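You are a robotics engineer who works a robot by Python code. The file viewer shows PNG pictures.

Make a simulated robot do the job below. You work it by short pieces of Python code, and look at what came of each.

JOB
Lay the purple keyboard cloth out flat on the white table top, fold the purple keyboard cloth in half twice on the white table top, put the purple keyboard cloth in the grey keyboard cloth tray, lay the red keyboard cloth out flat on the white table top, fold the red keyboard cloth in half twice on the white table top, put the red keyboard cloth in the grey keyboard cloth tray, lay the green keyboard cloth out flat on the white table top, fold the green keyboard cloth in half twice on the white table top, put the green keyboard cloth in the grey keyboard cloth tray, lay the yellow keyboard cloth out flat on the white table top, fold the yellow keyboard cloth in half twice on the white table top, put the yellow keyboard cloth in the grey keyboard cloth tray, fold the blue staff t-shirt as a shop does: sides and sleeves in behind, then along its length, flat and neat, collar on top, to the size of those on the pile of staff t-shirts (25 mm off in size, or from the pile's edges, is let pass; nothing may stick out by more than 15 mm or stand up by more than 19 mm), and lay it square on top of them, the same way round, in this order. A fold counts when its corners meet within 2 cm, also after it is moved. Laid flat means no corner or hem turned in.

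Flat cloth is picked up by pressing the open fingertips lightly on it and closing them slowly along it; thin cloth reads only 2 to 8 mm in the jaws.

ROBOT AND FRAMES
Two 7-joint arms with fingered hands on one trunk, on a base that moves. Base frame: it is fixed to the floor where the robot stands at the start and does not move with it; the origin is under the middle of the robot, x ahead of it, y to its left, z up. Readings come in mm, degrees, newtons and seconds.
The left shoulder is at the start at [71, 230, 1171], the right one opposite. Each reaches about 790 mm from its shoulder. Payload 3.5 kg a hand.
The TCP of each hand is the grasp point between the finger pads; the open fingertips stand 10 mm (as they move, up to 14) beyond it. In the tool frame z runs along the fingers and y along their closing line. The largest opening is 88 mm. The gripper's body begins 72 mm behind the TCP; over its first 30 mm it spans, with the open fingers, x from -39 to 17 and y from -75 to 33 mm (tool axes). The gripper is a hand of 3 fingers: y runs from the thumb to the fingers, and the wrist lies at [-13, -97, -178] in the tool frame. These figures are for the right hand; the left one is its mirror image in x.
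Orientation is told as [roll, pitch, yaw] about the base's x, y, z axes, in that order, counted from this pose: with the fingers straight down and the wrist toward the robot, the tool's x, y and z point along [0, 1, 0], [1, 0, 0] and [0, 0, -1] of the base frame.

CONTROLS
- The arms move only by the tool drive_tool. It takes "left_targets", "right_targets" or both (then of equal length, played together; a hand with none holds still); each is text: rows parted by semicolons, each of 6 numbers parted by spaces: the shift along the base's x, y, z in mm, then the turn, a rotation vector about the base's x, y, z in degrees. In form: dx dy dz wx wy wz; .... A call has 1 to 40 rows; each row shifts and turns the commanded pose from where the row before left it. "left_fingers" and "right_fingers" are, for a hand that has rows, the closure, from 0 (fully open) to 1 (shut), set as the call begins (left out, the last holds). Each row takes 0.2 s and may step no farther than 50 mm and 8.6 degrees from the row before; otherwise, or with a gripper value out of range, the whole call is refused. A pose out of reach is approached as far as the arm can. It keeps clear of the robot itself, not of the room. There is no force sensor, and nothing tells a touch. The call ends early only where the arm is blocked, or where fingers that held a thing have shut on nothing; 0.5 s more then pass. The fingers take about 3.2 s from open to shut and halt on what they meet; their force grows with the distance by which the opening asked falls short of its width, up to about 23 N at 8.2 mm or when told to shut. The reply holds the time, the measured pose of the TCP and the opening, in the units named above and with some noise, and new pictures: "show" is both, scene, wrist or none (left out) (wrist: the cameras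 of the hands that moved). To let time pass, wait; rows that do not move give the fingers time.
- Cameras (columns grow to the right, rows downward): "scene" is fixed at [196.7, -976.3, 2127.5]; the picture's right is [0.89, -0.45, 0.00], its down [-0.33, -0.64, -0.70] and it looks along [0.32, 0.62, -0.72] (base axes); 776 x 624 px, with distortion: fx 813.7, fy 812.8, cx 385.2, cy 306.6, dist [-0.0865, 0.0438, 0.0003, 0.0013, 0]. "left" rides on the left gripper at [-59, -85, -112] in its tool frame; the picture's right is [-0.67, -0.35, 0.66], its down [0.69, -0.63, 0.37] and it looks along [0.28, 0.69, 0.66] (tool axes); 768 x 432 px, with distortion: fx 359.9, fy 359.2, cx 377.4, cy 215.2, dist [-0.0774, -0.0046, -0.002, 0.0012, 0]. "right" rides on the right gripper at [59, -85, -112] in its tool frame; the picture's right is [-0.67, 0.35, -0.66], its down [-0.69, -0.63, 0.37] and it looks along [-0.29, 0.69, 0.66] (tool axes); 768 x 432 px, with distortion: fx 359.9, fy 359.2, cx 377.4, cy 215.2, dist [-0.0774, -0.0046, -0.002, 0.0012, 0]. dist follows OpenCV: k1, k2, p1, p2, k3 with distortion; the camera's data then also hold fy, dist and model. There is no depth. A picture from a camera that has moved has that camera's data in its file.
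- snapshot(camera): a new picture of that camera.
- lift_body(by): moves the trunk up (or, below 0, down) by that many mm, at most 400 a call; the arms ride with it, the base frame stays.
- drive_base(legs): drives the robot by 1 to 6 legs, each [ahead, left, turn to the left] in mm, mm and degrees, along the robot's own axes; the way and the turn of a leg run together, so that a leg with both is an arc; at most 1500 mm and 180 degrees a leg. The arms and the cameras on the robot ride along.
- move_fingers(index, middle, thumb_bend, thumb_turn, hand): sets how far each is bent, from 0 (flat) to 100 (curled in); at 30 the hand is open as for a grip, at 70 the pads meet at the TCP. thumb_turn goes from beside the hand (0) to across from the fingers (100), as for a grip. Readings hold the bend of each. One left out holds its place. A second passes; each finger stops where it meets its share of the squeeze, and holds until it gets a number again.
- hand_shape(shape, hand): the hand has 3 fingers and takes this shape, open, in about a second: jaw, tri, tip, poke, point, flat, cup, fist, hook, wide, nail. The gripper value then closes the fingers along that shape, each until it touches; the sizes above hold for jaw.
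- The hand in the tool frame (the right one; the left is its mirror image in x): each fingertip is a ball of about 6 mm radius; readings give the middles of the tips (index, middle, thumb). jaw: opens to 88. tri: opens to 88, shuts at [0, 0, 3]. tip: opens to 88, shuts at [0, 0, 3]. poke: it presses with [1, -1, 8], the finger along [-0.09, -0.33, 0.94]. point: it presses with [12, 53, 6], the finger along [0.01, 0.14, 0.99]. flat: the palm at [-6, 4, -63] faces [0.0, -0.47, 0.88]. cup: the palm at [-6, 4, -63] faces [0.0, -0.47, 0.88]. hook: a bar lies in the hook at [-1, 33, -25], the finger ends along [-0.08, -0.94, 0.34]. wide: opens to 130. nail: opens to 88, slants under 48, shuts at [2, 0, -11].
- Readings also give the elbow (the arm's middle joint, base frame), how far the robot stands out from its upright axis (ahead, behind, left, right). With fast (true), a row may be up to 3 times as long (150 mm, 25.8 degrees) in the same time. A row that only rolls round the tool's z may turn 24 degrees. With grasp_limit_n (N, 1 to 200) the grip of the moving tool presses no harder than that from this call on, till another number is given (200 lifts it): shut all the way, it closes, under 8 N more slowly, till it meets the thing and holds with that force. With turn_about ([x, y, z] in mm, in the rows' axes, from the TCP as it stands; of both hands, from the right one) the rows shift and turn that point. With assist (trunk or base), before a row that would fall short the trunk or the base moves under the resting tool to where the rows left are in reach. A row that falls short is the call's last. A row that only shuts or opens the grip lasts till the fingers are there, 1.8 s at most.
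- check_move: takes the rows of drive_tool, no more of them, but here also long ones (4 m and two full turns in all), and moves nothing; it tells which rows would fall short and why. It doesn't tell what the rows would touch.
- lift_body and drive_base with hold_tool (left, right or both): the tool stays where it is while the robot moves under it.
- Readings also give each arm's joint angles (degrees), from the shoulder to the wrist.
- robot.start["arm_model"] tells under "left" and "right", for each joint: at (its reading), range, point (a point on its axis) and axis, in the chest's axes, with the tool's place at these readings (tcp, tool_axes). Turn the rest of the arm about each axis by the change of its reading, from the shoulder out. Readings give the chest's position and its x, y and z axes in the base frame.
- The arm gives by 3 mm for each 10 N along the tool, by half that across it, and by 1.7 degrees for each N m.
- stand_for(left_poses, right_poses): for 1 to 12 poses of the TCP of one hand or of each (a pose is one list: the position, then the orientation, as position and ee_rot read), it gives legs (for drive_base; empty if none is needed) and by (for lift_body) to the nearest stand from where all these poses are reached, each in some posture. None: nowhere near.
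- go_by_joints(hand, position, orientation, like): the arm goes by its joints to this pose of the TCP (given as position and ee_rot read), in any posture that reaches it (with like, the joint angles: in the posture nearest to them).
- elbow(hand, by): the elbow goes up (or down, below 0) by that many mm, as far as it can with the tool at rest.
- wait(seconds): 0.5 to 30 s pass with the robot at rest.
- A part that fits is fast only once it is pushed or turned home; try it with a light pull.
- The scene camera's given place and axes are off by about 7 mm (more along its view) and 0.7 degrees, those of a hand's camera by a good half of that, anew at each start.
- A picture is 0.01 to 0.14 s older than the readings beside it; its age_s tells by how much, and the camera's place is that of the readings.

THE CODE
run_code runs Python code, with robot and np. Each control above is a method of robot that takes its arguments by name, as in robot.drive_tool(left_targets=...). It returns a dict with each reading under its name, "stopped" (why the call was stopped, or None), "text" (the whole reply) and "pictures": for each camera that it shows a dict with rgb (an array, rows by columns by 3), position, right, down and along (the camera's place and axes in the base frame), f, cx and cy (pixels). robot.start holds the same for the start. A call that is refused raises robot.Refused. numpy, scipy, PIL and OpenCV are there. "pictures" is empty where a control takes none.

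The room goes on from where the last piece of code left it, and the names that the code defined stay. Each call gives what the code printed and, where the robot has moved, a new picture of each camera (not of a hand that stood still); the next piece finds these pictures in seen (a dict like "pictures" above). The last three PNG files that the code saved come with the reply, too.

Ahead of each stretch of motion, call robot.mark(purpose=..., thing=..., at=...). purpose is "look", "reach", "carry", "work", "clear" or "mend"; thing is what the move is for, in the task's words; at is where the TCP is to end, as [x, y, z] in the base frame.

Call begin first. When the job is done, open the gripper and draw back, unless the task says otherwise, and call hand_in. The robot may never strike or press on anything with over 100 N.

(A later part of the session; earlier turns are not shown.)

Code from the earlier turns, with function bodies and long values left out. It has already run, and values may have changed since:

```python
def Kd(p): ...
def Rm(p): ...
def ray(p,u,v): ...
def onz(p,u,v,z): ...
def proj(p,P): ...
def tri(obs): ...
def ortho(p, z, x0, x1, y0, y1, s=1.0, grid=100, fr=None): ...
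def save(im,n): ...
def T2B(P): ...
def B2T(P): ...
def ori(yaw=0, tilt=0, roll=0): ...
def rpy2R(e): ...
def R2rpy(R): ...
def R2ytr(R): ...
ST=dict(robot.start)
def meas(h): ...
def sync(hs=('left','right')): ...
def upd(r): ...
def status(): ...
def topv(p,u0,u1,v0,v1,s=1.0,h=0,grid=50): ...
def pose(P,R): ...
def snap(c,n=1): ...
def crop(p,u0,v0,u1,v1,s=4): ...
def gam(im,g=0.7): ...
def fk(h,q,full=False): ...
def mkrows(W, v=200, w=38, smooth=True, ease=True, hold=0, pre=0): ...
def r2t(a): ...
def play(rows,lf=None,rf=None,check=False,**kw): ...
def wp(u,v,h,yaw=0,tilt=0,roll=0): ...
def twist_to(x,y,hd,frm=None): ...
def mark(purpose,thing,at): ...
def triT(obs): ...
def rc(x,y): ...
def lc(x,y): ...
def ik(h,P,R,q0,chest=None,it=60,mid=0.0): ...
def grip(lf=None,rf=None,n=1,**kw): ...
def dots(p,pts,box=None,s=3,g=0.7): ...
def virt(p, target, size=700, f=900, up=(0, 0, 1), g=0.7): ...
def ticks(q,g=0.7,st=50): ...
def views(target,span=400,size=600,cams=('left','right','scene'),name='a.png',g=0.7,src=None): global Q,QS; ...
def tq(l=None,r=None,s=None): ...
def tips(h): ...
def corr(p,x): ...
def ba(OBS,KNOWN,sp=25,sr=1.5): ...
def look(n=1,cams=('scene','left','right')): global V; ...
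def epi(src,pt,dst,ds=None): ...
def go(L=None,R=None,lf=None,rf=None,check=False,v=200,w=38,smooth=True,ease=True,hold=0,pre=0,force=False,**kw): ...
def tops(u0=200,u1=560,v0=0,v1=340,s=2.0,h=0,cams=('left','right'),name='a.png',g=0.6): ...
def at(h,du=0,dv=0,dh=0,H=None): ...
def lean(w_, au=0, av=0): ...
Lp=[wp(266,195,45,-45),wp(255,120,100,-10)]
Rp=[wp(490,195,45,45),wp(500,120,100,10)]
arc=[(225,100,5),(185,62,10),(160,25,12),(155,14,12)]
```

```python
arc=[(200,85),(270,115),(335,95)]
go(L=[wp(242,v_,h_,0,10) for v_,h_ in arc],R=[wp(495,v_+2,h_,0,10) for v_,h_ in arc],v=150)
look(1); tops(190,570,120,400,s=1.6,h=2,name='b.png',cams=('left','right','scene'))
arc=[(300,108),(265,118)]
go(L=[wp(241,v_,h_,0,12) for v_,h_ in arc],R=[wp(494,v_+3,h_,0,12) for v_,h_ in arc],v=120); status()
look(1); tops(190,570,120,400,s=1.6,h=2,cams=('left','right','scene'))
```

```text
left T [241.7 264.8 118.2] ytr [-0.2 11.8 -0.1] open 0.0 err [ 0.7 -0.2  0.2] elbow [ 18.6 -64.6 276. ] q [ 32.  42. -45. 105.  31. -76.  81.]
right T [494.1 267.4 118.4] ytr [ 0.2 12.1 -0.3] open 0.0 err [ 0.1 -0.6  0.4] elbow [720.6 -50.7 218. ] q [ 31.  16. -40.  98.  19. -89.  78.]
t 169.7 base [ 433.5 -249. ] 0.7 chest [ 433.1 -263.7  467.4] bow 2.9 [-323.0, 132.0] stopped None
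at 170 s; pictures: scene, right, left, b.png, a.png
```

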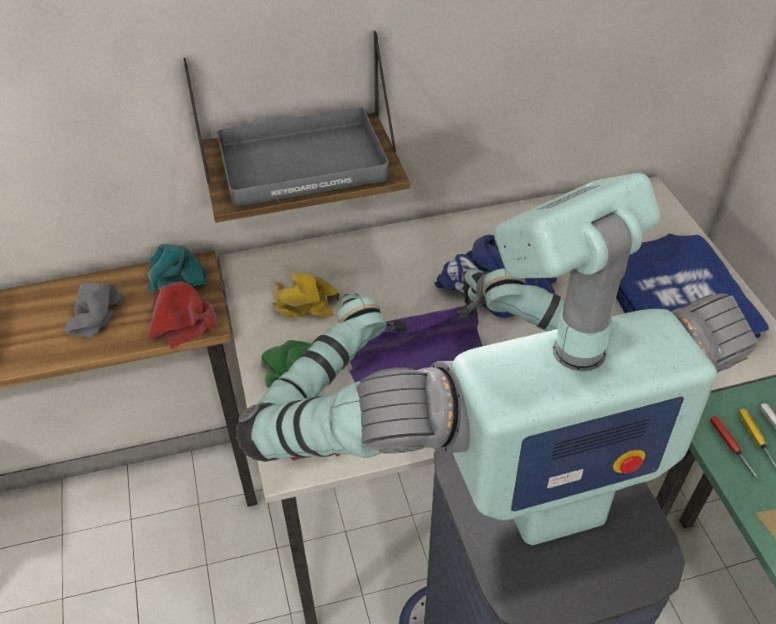

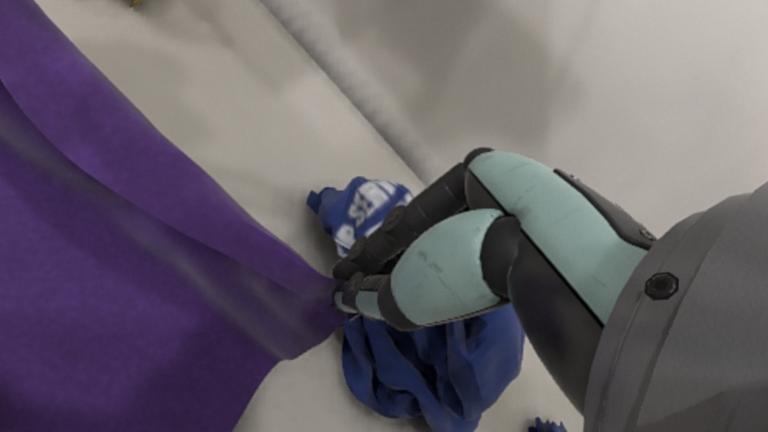

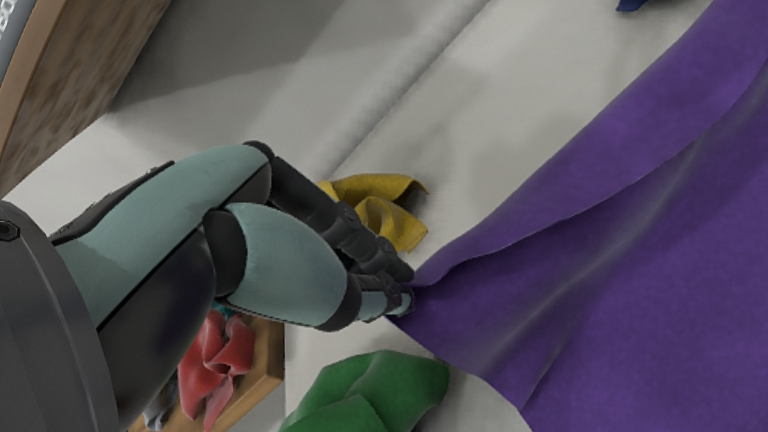

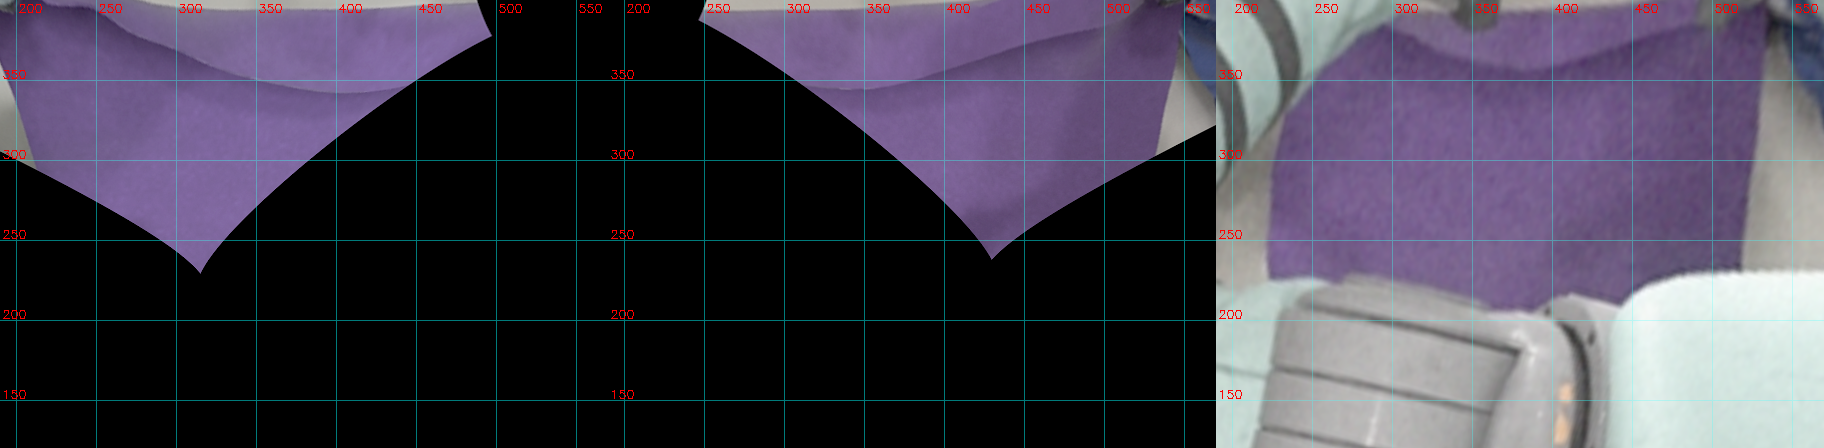

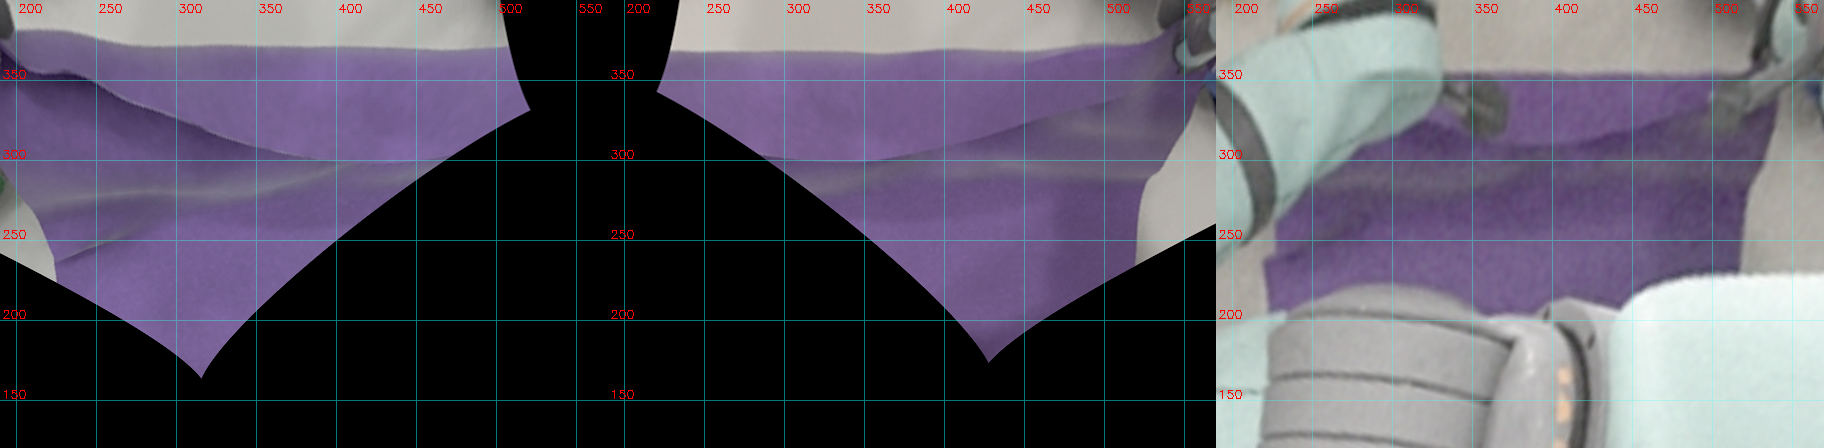

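```python
arc=[(228,112),(192,82),(170,48)]
go(L=[wp(240,v_,h_,0,12) for v_,h_ in arc],R=[wp(494,v_+5,h_,0,12) for v_,h_ in arc],v=110); status()
look(1); tops(190,570,80,320,s=1.6,h=2,cams=('left','right','scene'))
```

```text
left T [240.8 169.8  49.1] ytr [-0.2 11.7 -0.1] open 0.0 err [ 0.8 -0.2  1.1] elbow [   5.9 -140.8  245. ] q [ 16.  43. -49. 113.  14. -73.  88.]
right T [494.  174.2  48.6] ytr [ 0.3 12.1 -0.3] open 0.0 err [ 0.  -0.8  0.6] elbow [ 740.3 -125.3  187. ] q [ 17.  18. -49. 104.   5. -85.  85.]
t 172.2 base [ 433.5 -249. ] 0.7 chest [ 433.2 -264.6  467.7] bow 2.8 [-323.0, 132.0] stopped None
at 172 s; pictures: scene, right, left, a.png
```

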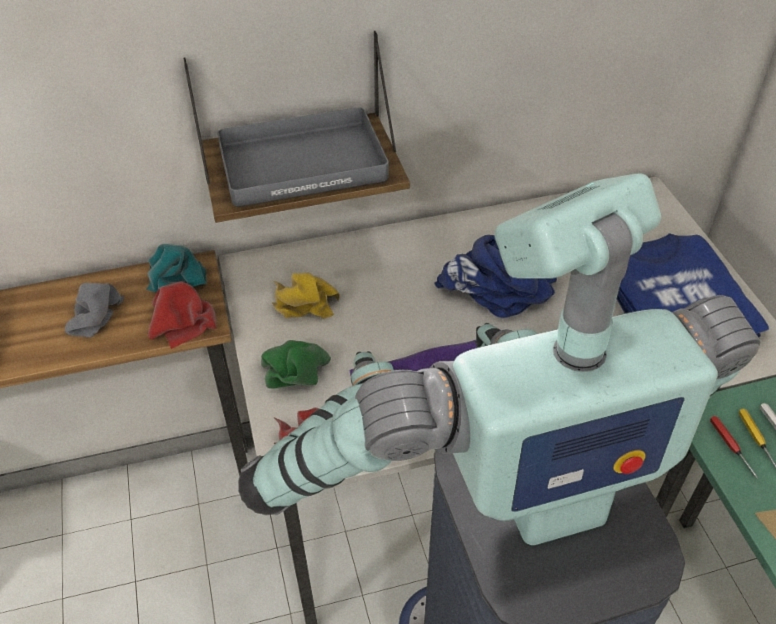

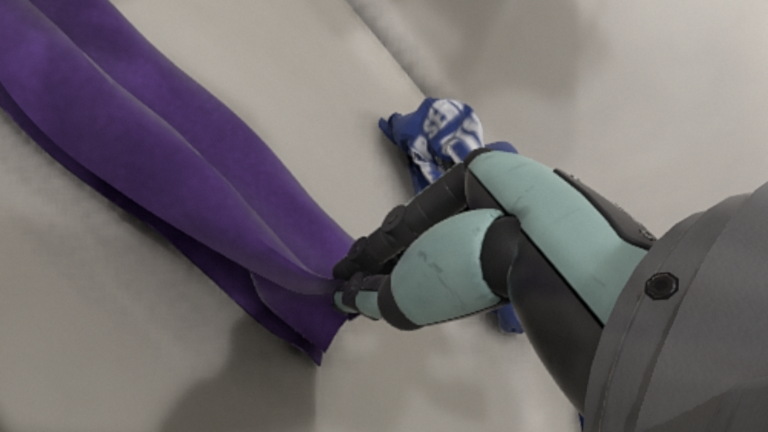

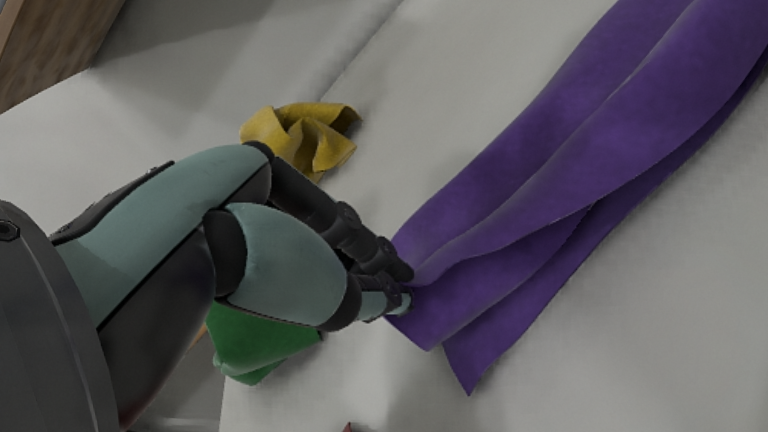

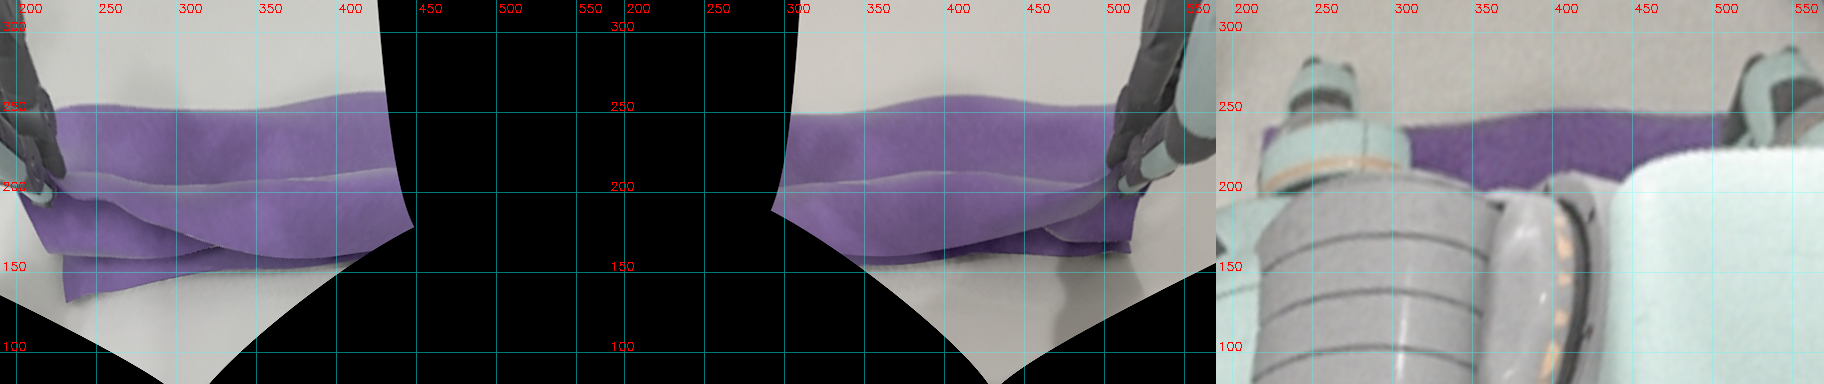

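```python
def both(Ls,Rs,tl=12,yw=5,**kw):
    return go(L=[wp(*p,yw,tl) for p in Ls],R=[wp(*p,yw,tl) for p in Rs],**kw)
both([(236,230,95),(232,300,102)],[(489,245,88),(484,322,90)],v=150)
both([(236,266,102),(240,222,62),(244,185,28)],[(487,294,88),(491,252,52),(495,218,24)],v=110,smooth=False); status()
look(1); tops(190,570,100,340,s=1.6,h=2,cams=('left','right','scene'))
```

```text
left T [244.8 185.   29. ] ytr [ 5.  12.1 -0.2] open 0.0 err [ 0.8 -0.   1. ] elbow [  29.2 -134.9  229. ] q [ 17.  38. -49. 107.  10. -74.  91.]
right T [495.3 216.8  24.1] ytr [ 5.1 12.3 -0.3] open 0.0 err [ 0.3 -1.2  0.1] elbow [744.7 -92.7 201. ] q [ 23.  20. -49.  94.   6. -72.  80.]
t 176.1 base [ 433.5 -249. ] 0.7 chest [ 433.4 -264.6  467.6] bow 2.8 [-323.0, 132.0] stopped None
at 176 s; pictures: scene, right, left, a.png
```

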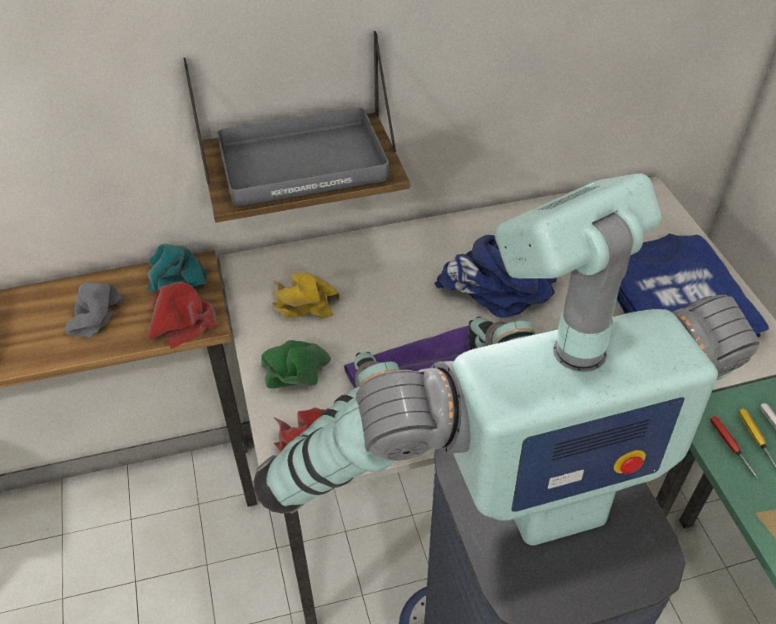

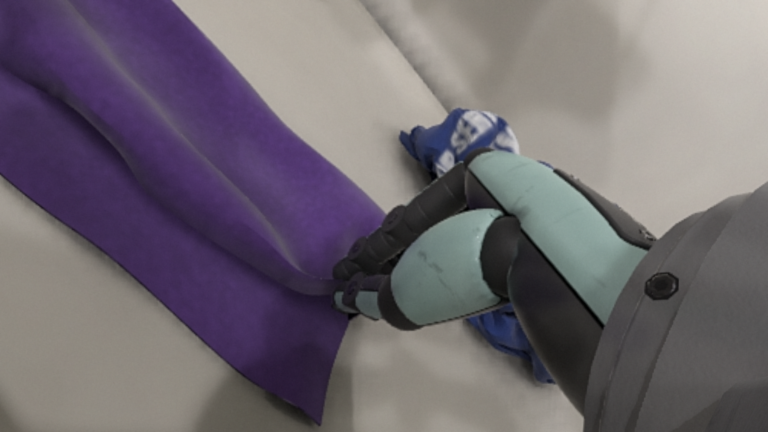

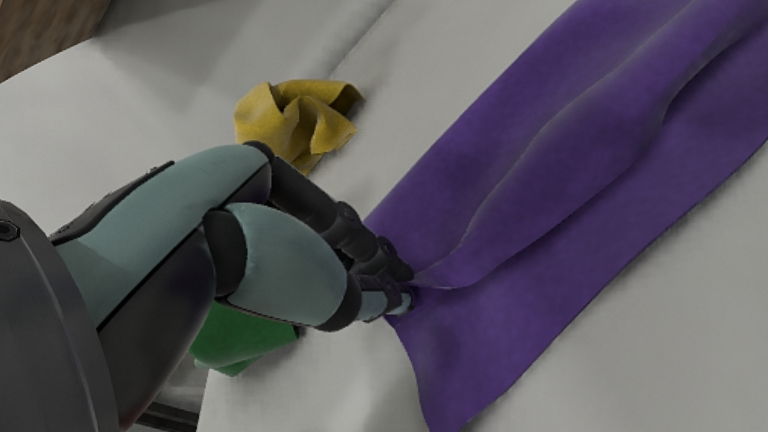

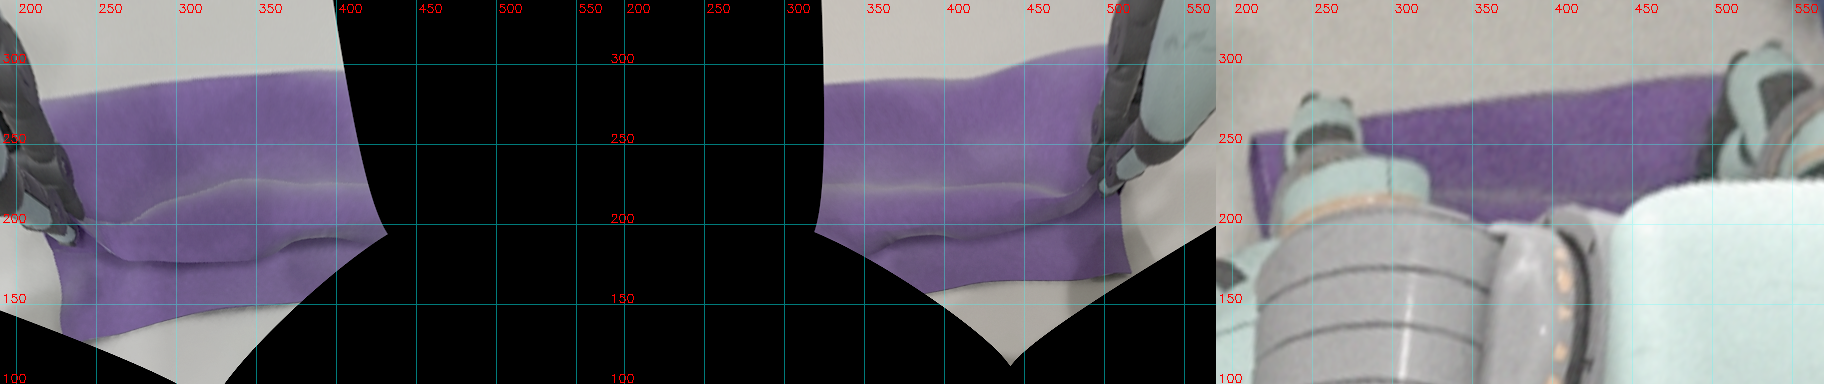

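```python
both([(248,153,30),(247,156,18)],[(498,196,28),(498,199,18)],tl=0,v=80,smooth=False)
grip(lf=0.6,rf=0.6)
mark('clear','purple keyboard cloth',(520,190,140))
go(L=[wp(246,154,50,5),wp(235,160,140,-40)],R=[wp(499,197,50,5),wp(520,190,140,45)],v=150); status()
look(2); tops(190,570,100,340,s=2.2,h=3)
```

```text
left T [235.7 160.5 140.9] ytr [-40.4  -0.   -0.4] open 34.0 err [0.7 0.5 0.9] elbow [-54.5 -91.1 353. ] q [ 32.  64. -48. 119.  68. -59.  35.]
right T [519.7 189.2 140.7] ytr [45.1  0.5  0. ] open 35.1 err [-0.3 -0.8  0.7] elbow [827.  -41.8 273. ] q [ 34.  39. -42. 112.  65. -78.  36.]
t 180.7 base [ 433.5 -249. ] 0.7 chest [ 433.3 -263.8  467.7] bow 2.8 [-323.0, 132.0] stopped None
at 181 s; pictures: scene, right, left, a.png
```

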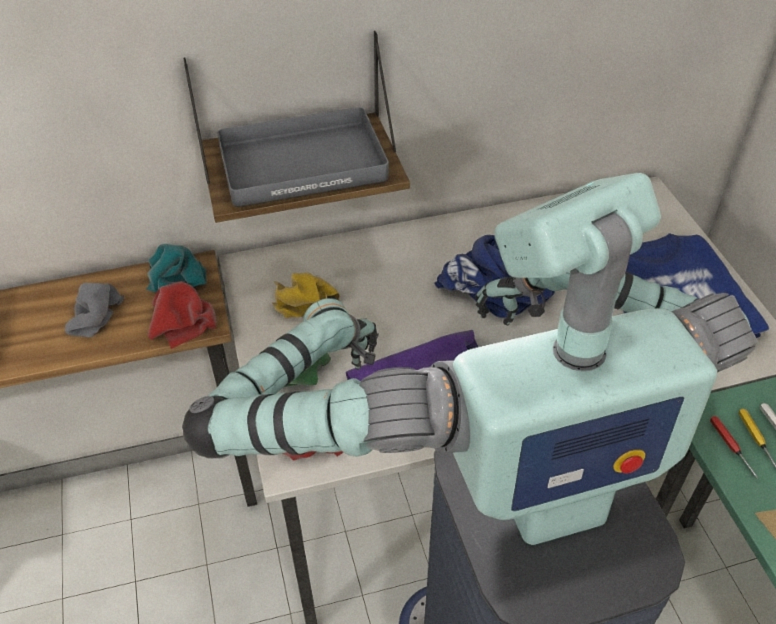

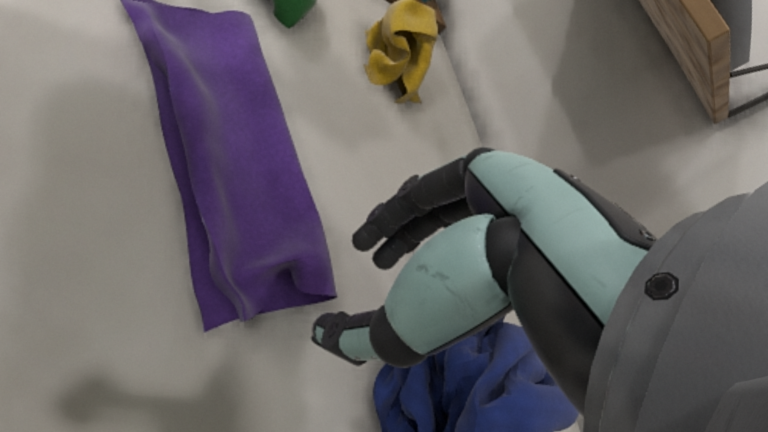

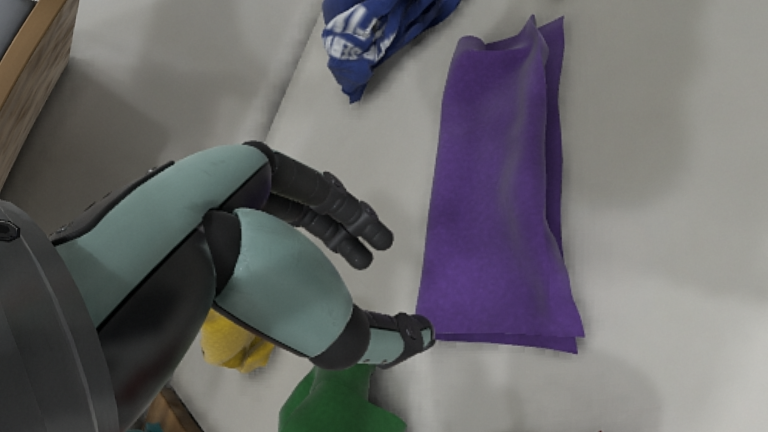

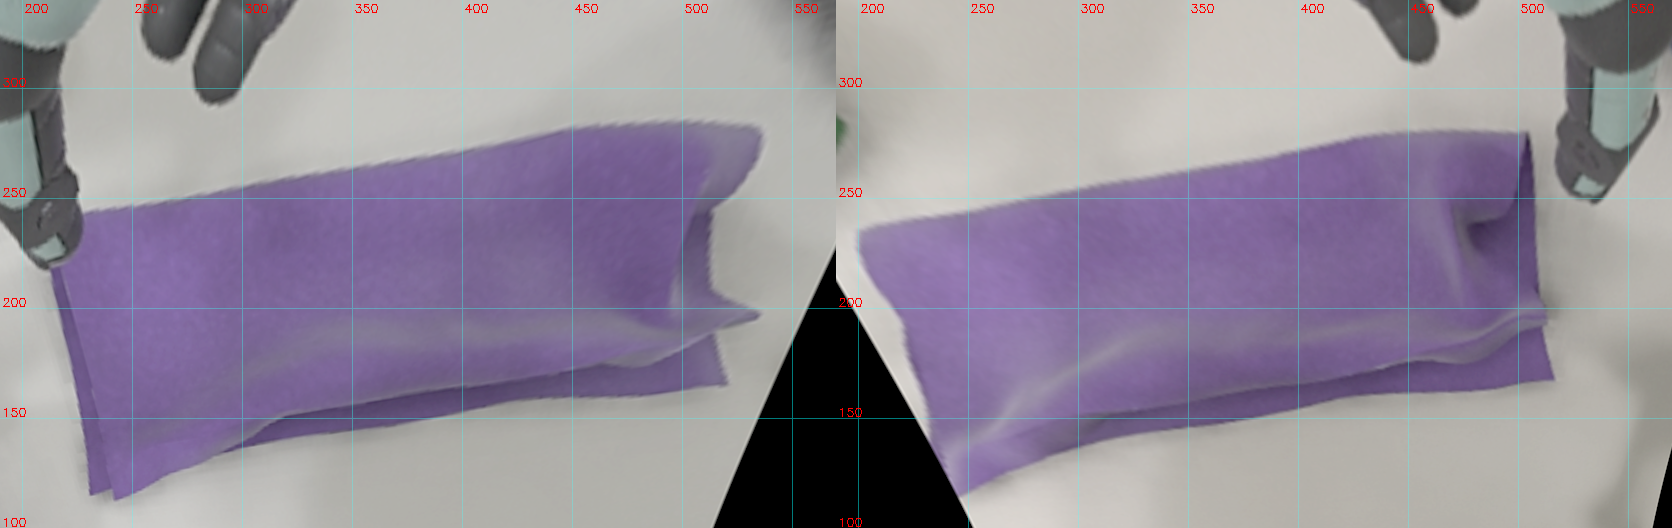

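```python
look(3); views((500,200,8),110,cams=('left','right'),size=800,g=0.5)
```

```text
at 181 s; pictures: a.png
```

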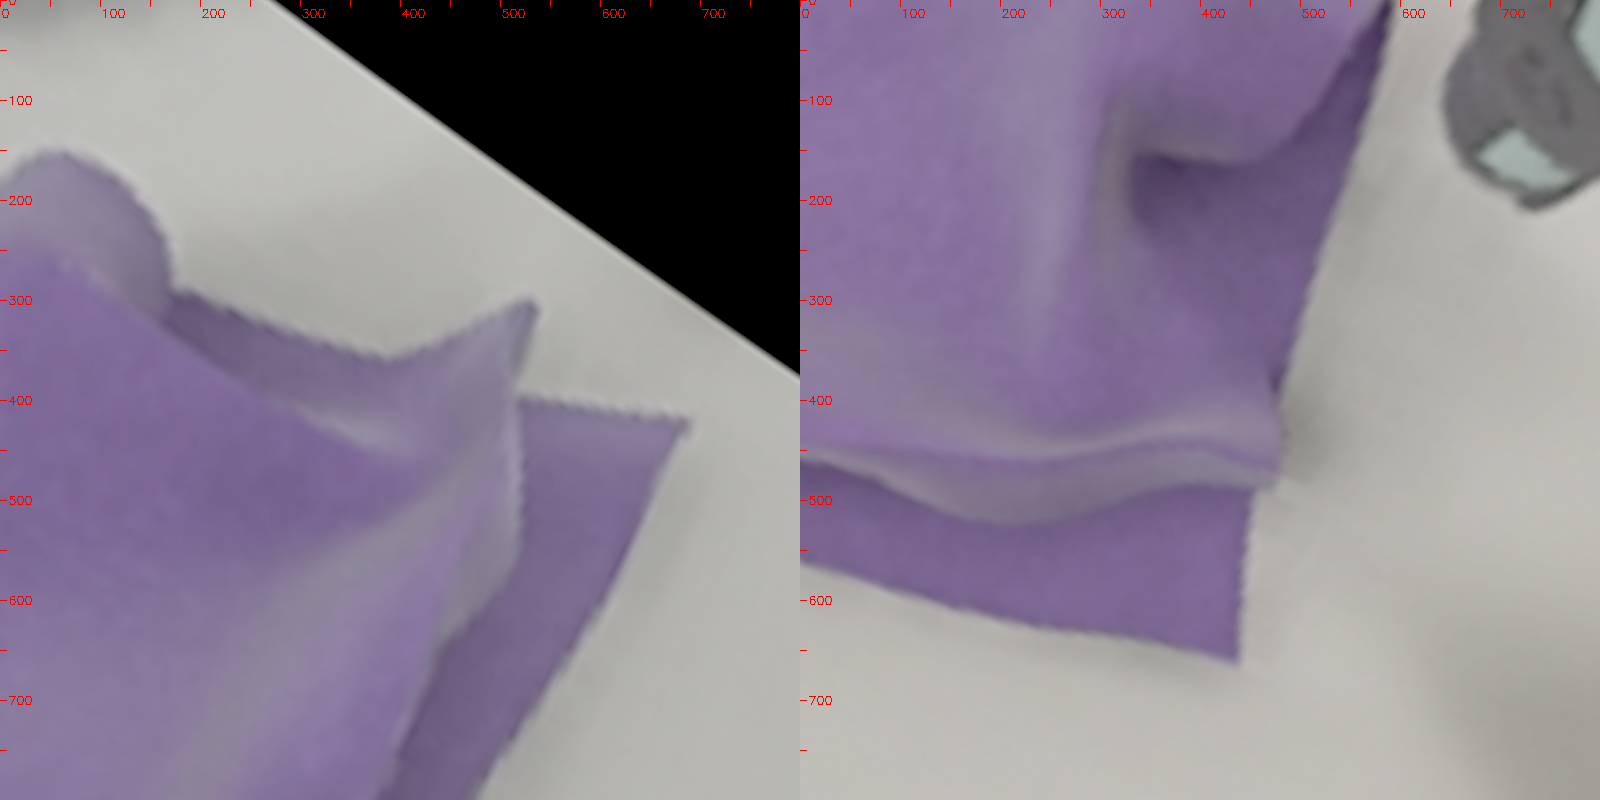

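```python
mark('mend','tucked corner of the purple keyboard cloth',(499,198,15))
go(R=[wp(500,198,60,8,1),wp(499,199,15,8,1)],rf=0.66,v=130); print(tips('right'))
grip(rf=1)
go(R=wp(502,190,45,8,-12),v=80); status()
look(1); views((500,190,25),130,cams=('left','right'),size=800,g=0.5)
```

```text
[[490.9 217.7  12.5]
 [505.5 219.3  11.3]
 [502.9 175.9  13.6]]
left T [235.4 160.4 140.7] ytr [-40.3  -0.   -0.4] open 34.0 err [0.4 0.4 0.7] elbow [-54.5 -91.1 353. ] q [ 32.  64. -48. 119.  68. -59.  35.]
right T [501.8 188.7  45.5] ytr [  7.9 -11.8  -0.2] open 0.0 err [-0.2 -1.3  0.5] elbow [731.7 -64.7 212. ] q [ 28.  18. -40.  95.  43. -98.  71.]
t 186.1 base [ 433.5 -249. ] 0.7 chest [ 432.8 -263.9  467.8] bow 2.8 [-323.0, 132.0] stopped None
at 186 s; pictures: scene, right, a.png
```

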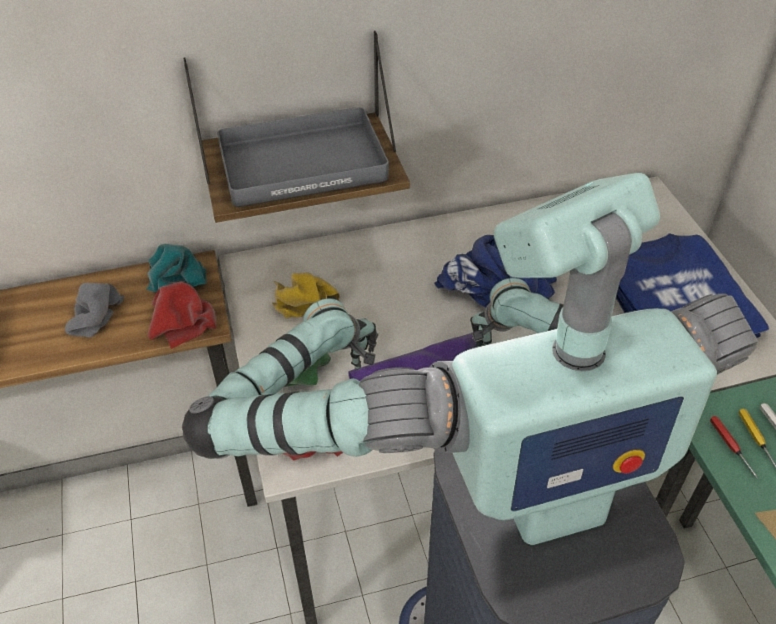

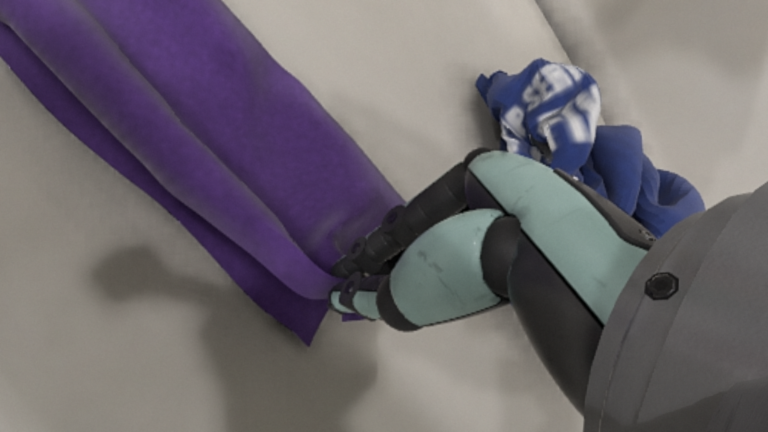

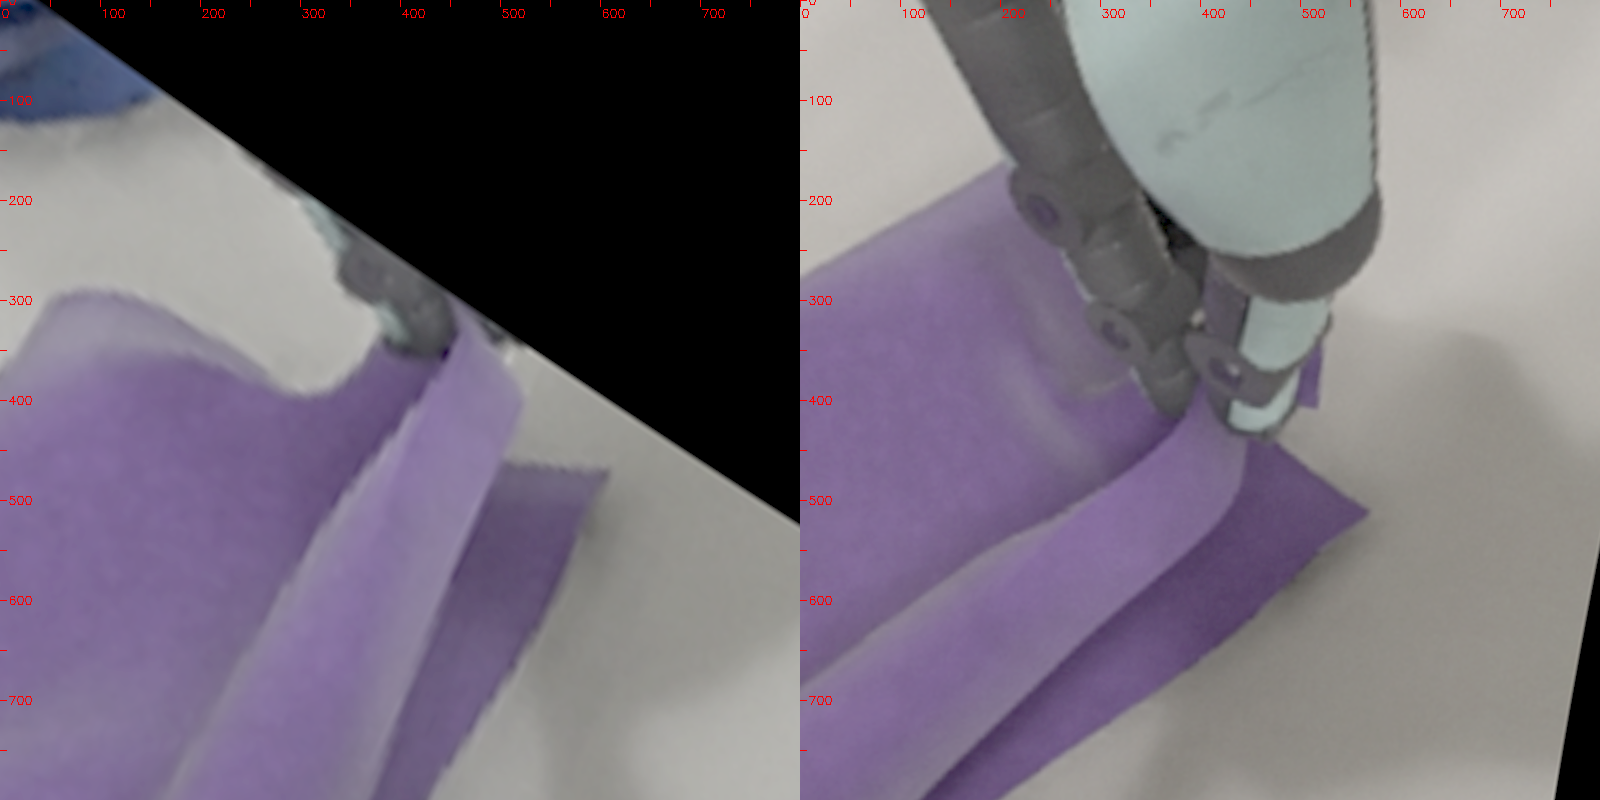

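```python
go(R=[wp(504,178,36,8,-15),wp(504,182,19,8,-15)],v=70,smooth=False)
grip(rf=0.62)
go(R=[wp(505,182,50,10,-10),wp(520,190,130,45)],v=150); status()
look(2); tops(190,570,100,340,s=2.2,h=3)
```

```text
left T [235.8 160.5 140.8] ytr [-40.3  -0.1  -0.4] open 34.0 err [0.8 0.5 0.8] elbow [-54.5 -91.1 353. ] q [ 32.  64. -48. 119.  68. -59.  35.]
right T [520.8 189.5 130.4] ytr [45.   0.3 -0.4] open 31.5 err [ 0.8 -0.5  0.4] elbow [813.6 -55.8 253. ] q [ 30.  35. -38. 110.  63. -81.  32.]
t 190.1 base [ 433.5 -249. ] 0.7 chest [ 433.4 -263.8  467.8] bow 2.8 [-323.0, 132.0] stopped None
at 190 s; pictures: scene, right, a.png
```

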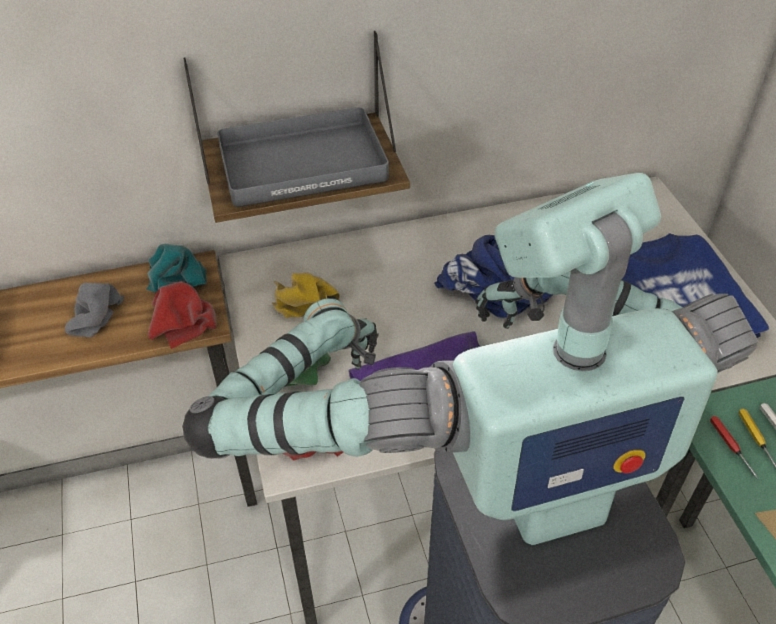

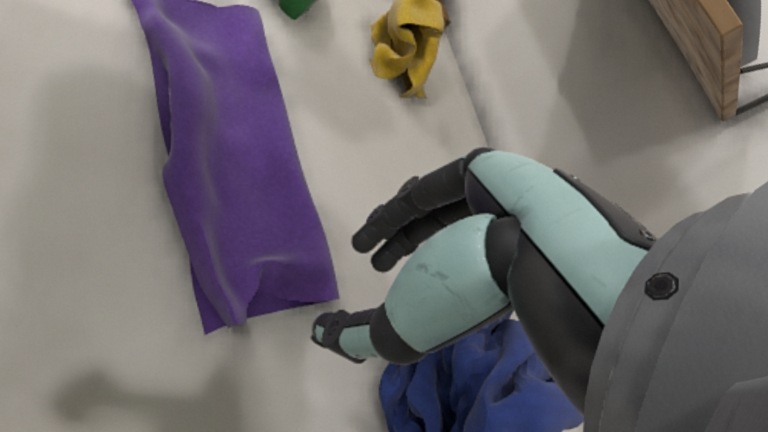

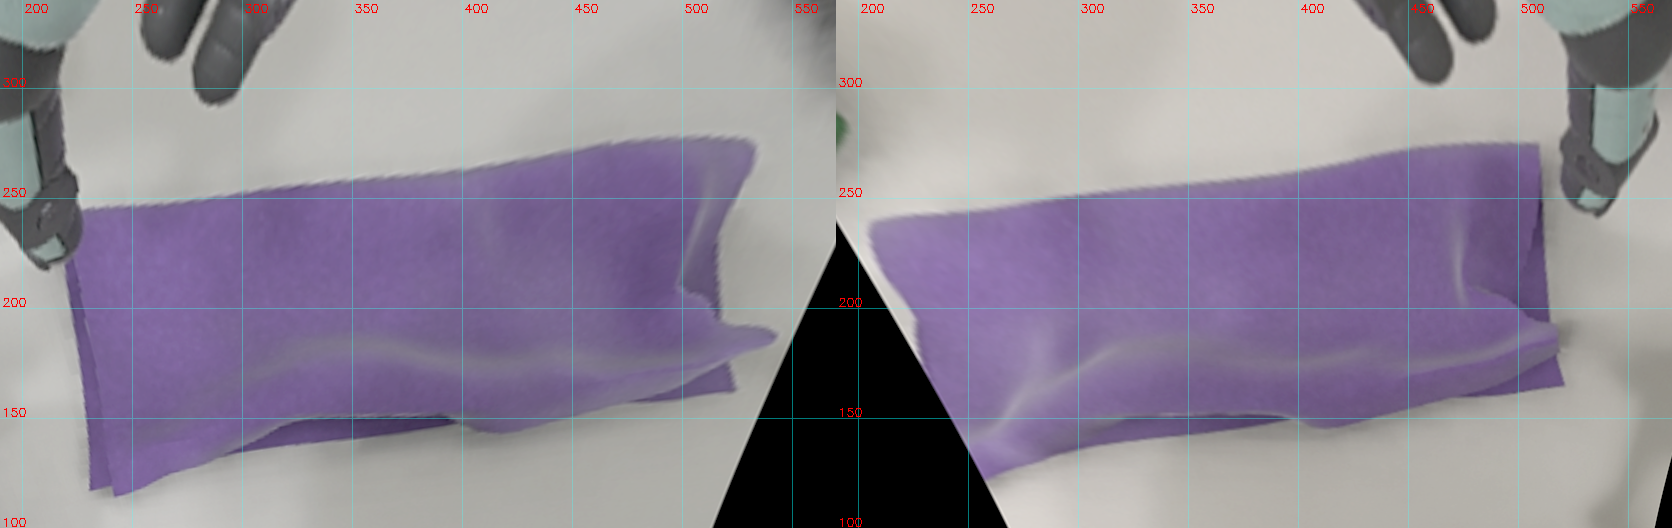

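```python
look(4); views((500,195,8),100,cams=('left','right'),size=800,g=0.5)
```

```text
at 190 s; pictures: a.png
```

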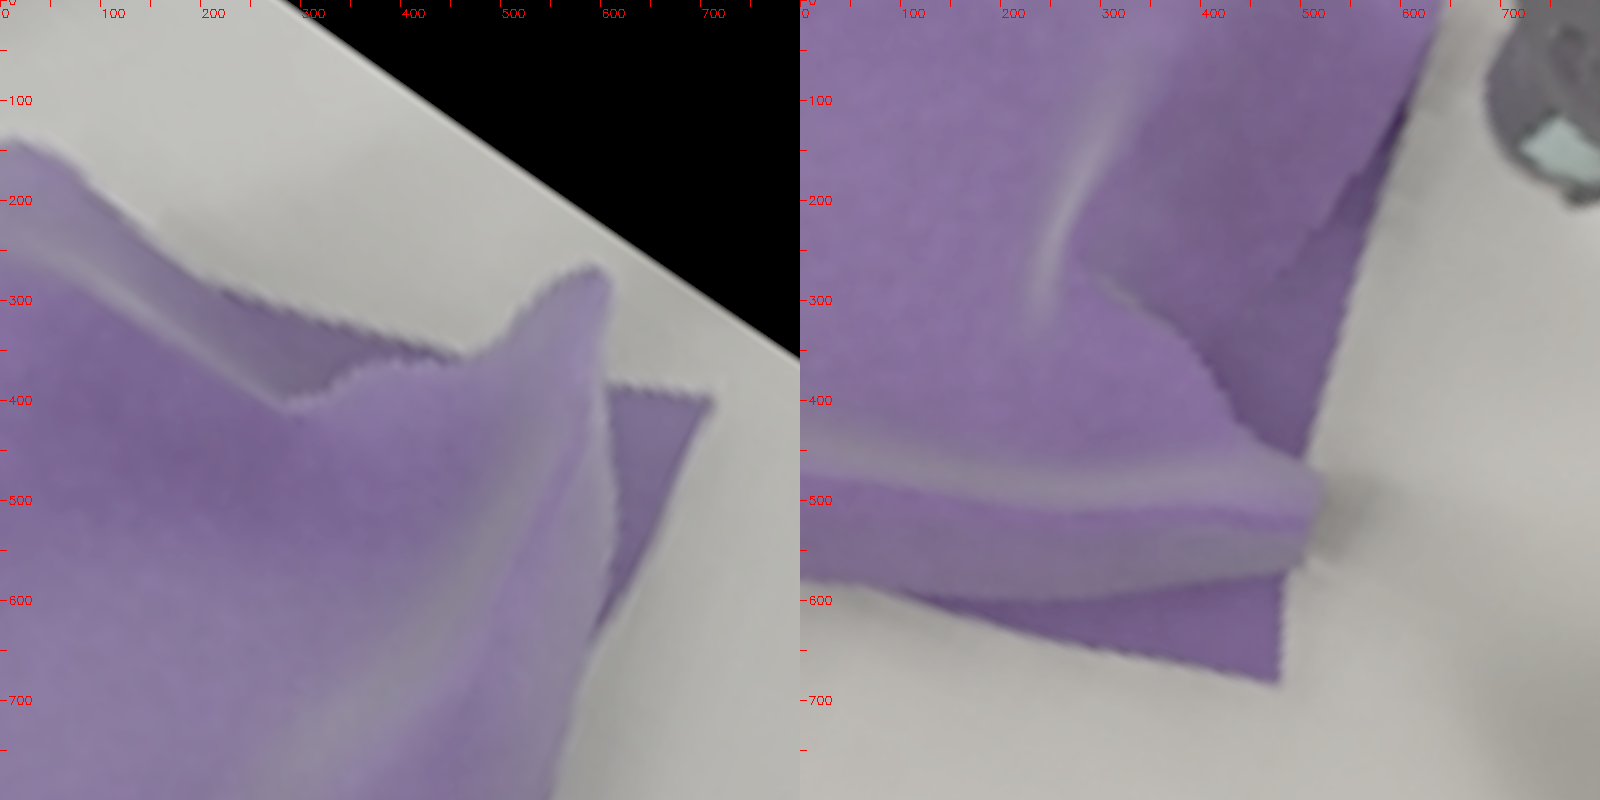

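```python
mark('reach','right end of the purple keyboard cloth',(506,226,9))
go(L=[wp(200,140,165,-45),wp(165,120,190,-50)],R=[wp(507,224,50,95,1),wp(506,226,9.5,98,1)],rf=0.68,v=130); print(tips('right'))
mark('work','purple keyboard cloth, second fold',(262,187,20))
grip(rf=1); print(tips('right'),ST['right_opening'])
go(R=[wp(450,218,62,98,-10),wp(392,210,116,98,-25)],v=120,smooth=False); status()
look(1); tops(190,570,80,320,s=2.2,h=3)
```

```text
[[485.7 217.    8.4]
 [485.1 230.7   8.3]
 [525.6 228.1   8.1]]
[[505.4 220.4   8.8]
 [500.7 233.9   7.5]
 [513.5 226.8   7.7]] 0.0
left T [165.4 120.8 191.2] ytr [-50.1   0.1  -0.1] open 34.0 err [0.4 0.8 1.2] elbow [ -97.6 -144.   444. ] q [ 28.  85. -43. 125.  91. -46.   7.]
right T [391.5 209.  116.3] ytr [ 98.1 -24.7  -0. ] open 0.0 err [-0.5 -1.   0.3] elbow [643.2  60.8 336. ] q [ 64.  10. -59.  65.  94. -96.  -9.]
t 196.7 base [ 433.5 -249. ] 0.7 chest [ 431.7 -263.5  467.8] bow 2.9 [-323.0, 132.0] stopped None
at 197 s; pictures: scene, right, left, a.png
```

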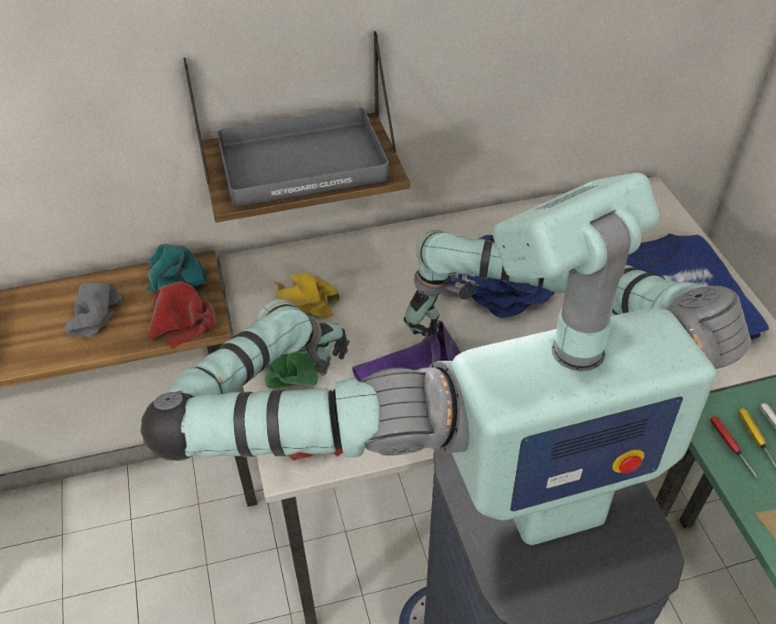

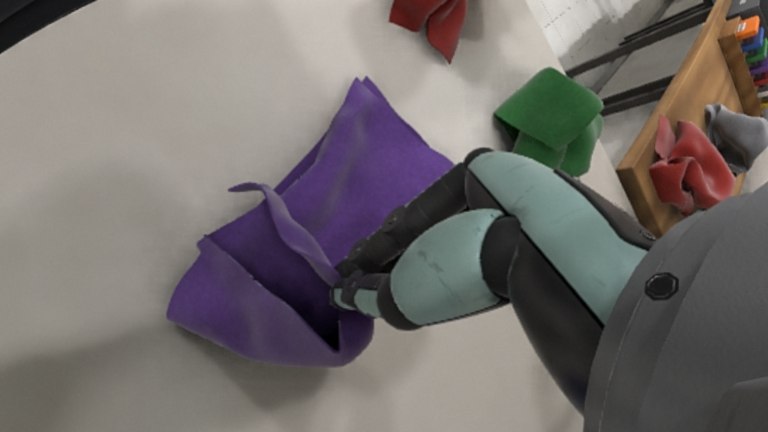

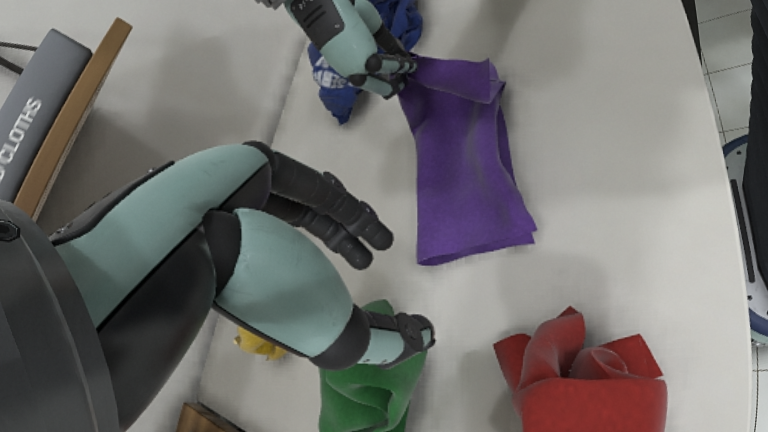

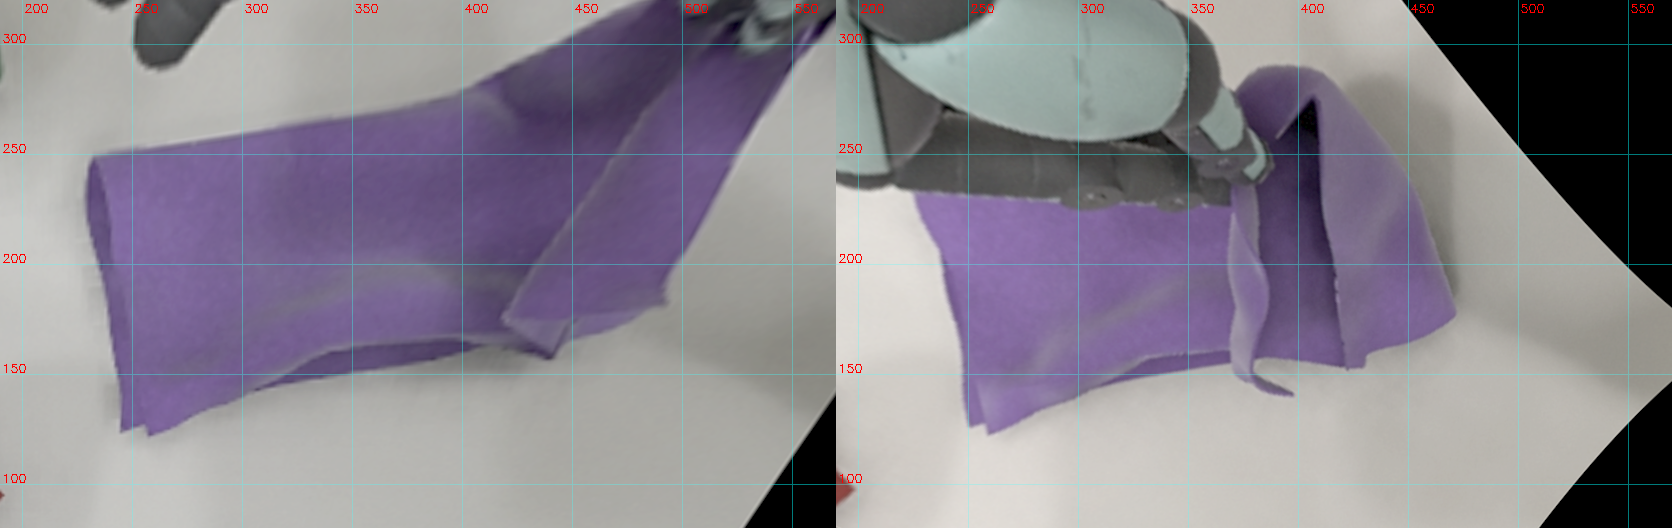

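```python
mark('mend','right end of the purple keyboard cloth',(520,229,35))
go(R=[wp(460,219,80,98,-12),wp(525,229,40,98,0)],v=130,smooth=False); status()
look(1); tops(190,570,80,320,s=2.2,h=3)
```

```text
left T [165.7 120.8 191.3] ytr [-50.1   0.1  -0.1] open 34.0 err [0.7 0.8 1.3] elbow [ -98.6 -144.2  444. ] q [ 28.  85. -42. 125.  92. -46.   7.]
right T [525.4 228.5  40. ] ytr [98.4  0.1 -0.1] open 0.0 err [ 0.4 -0.5  0. ] elbow [755.    4.5 274. ] q [ 43.  26. -42.  64. 105. -83. -51.]
t 199.1 base [ 433.5 -249. ] 0.7 chest [ 433.  -263.6  467.8] bow 2.8 [-323.0, 132.0] stopped None
at 199 s; pictures: scene, right, a.png
```

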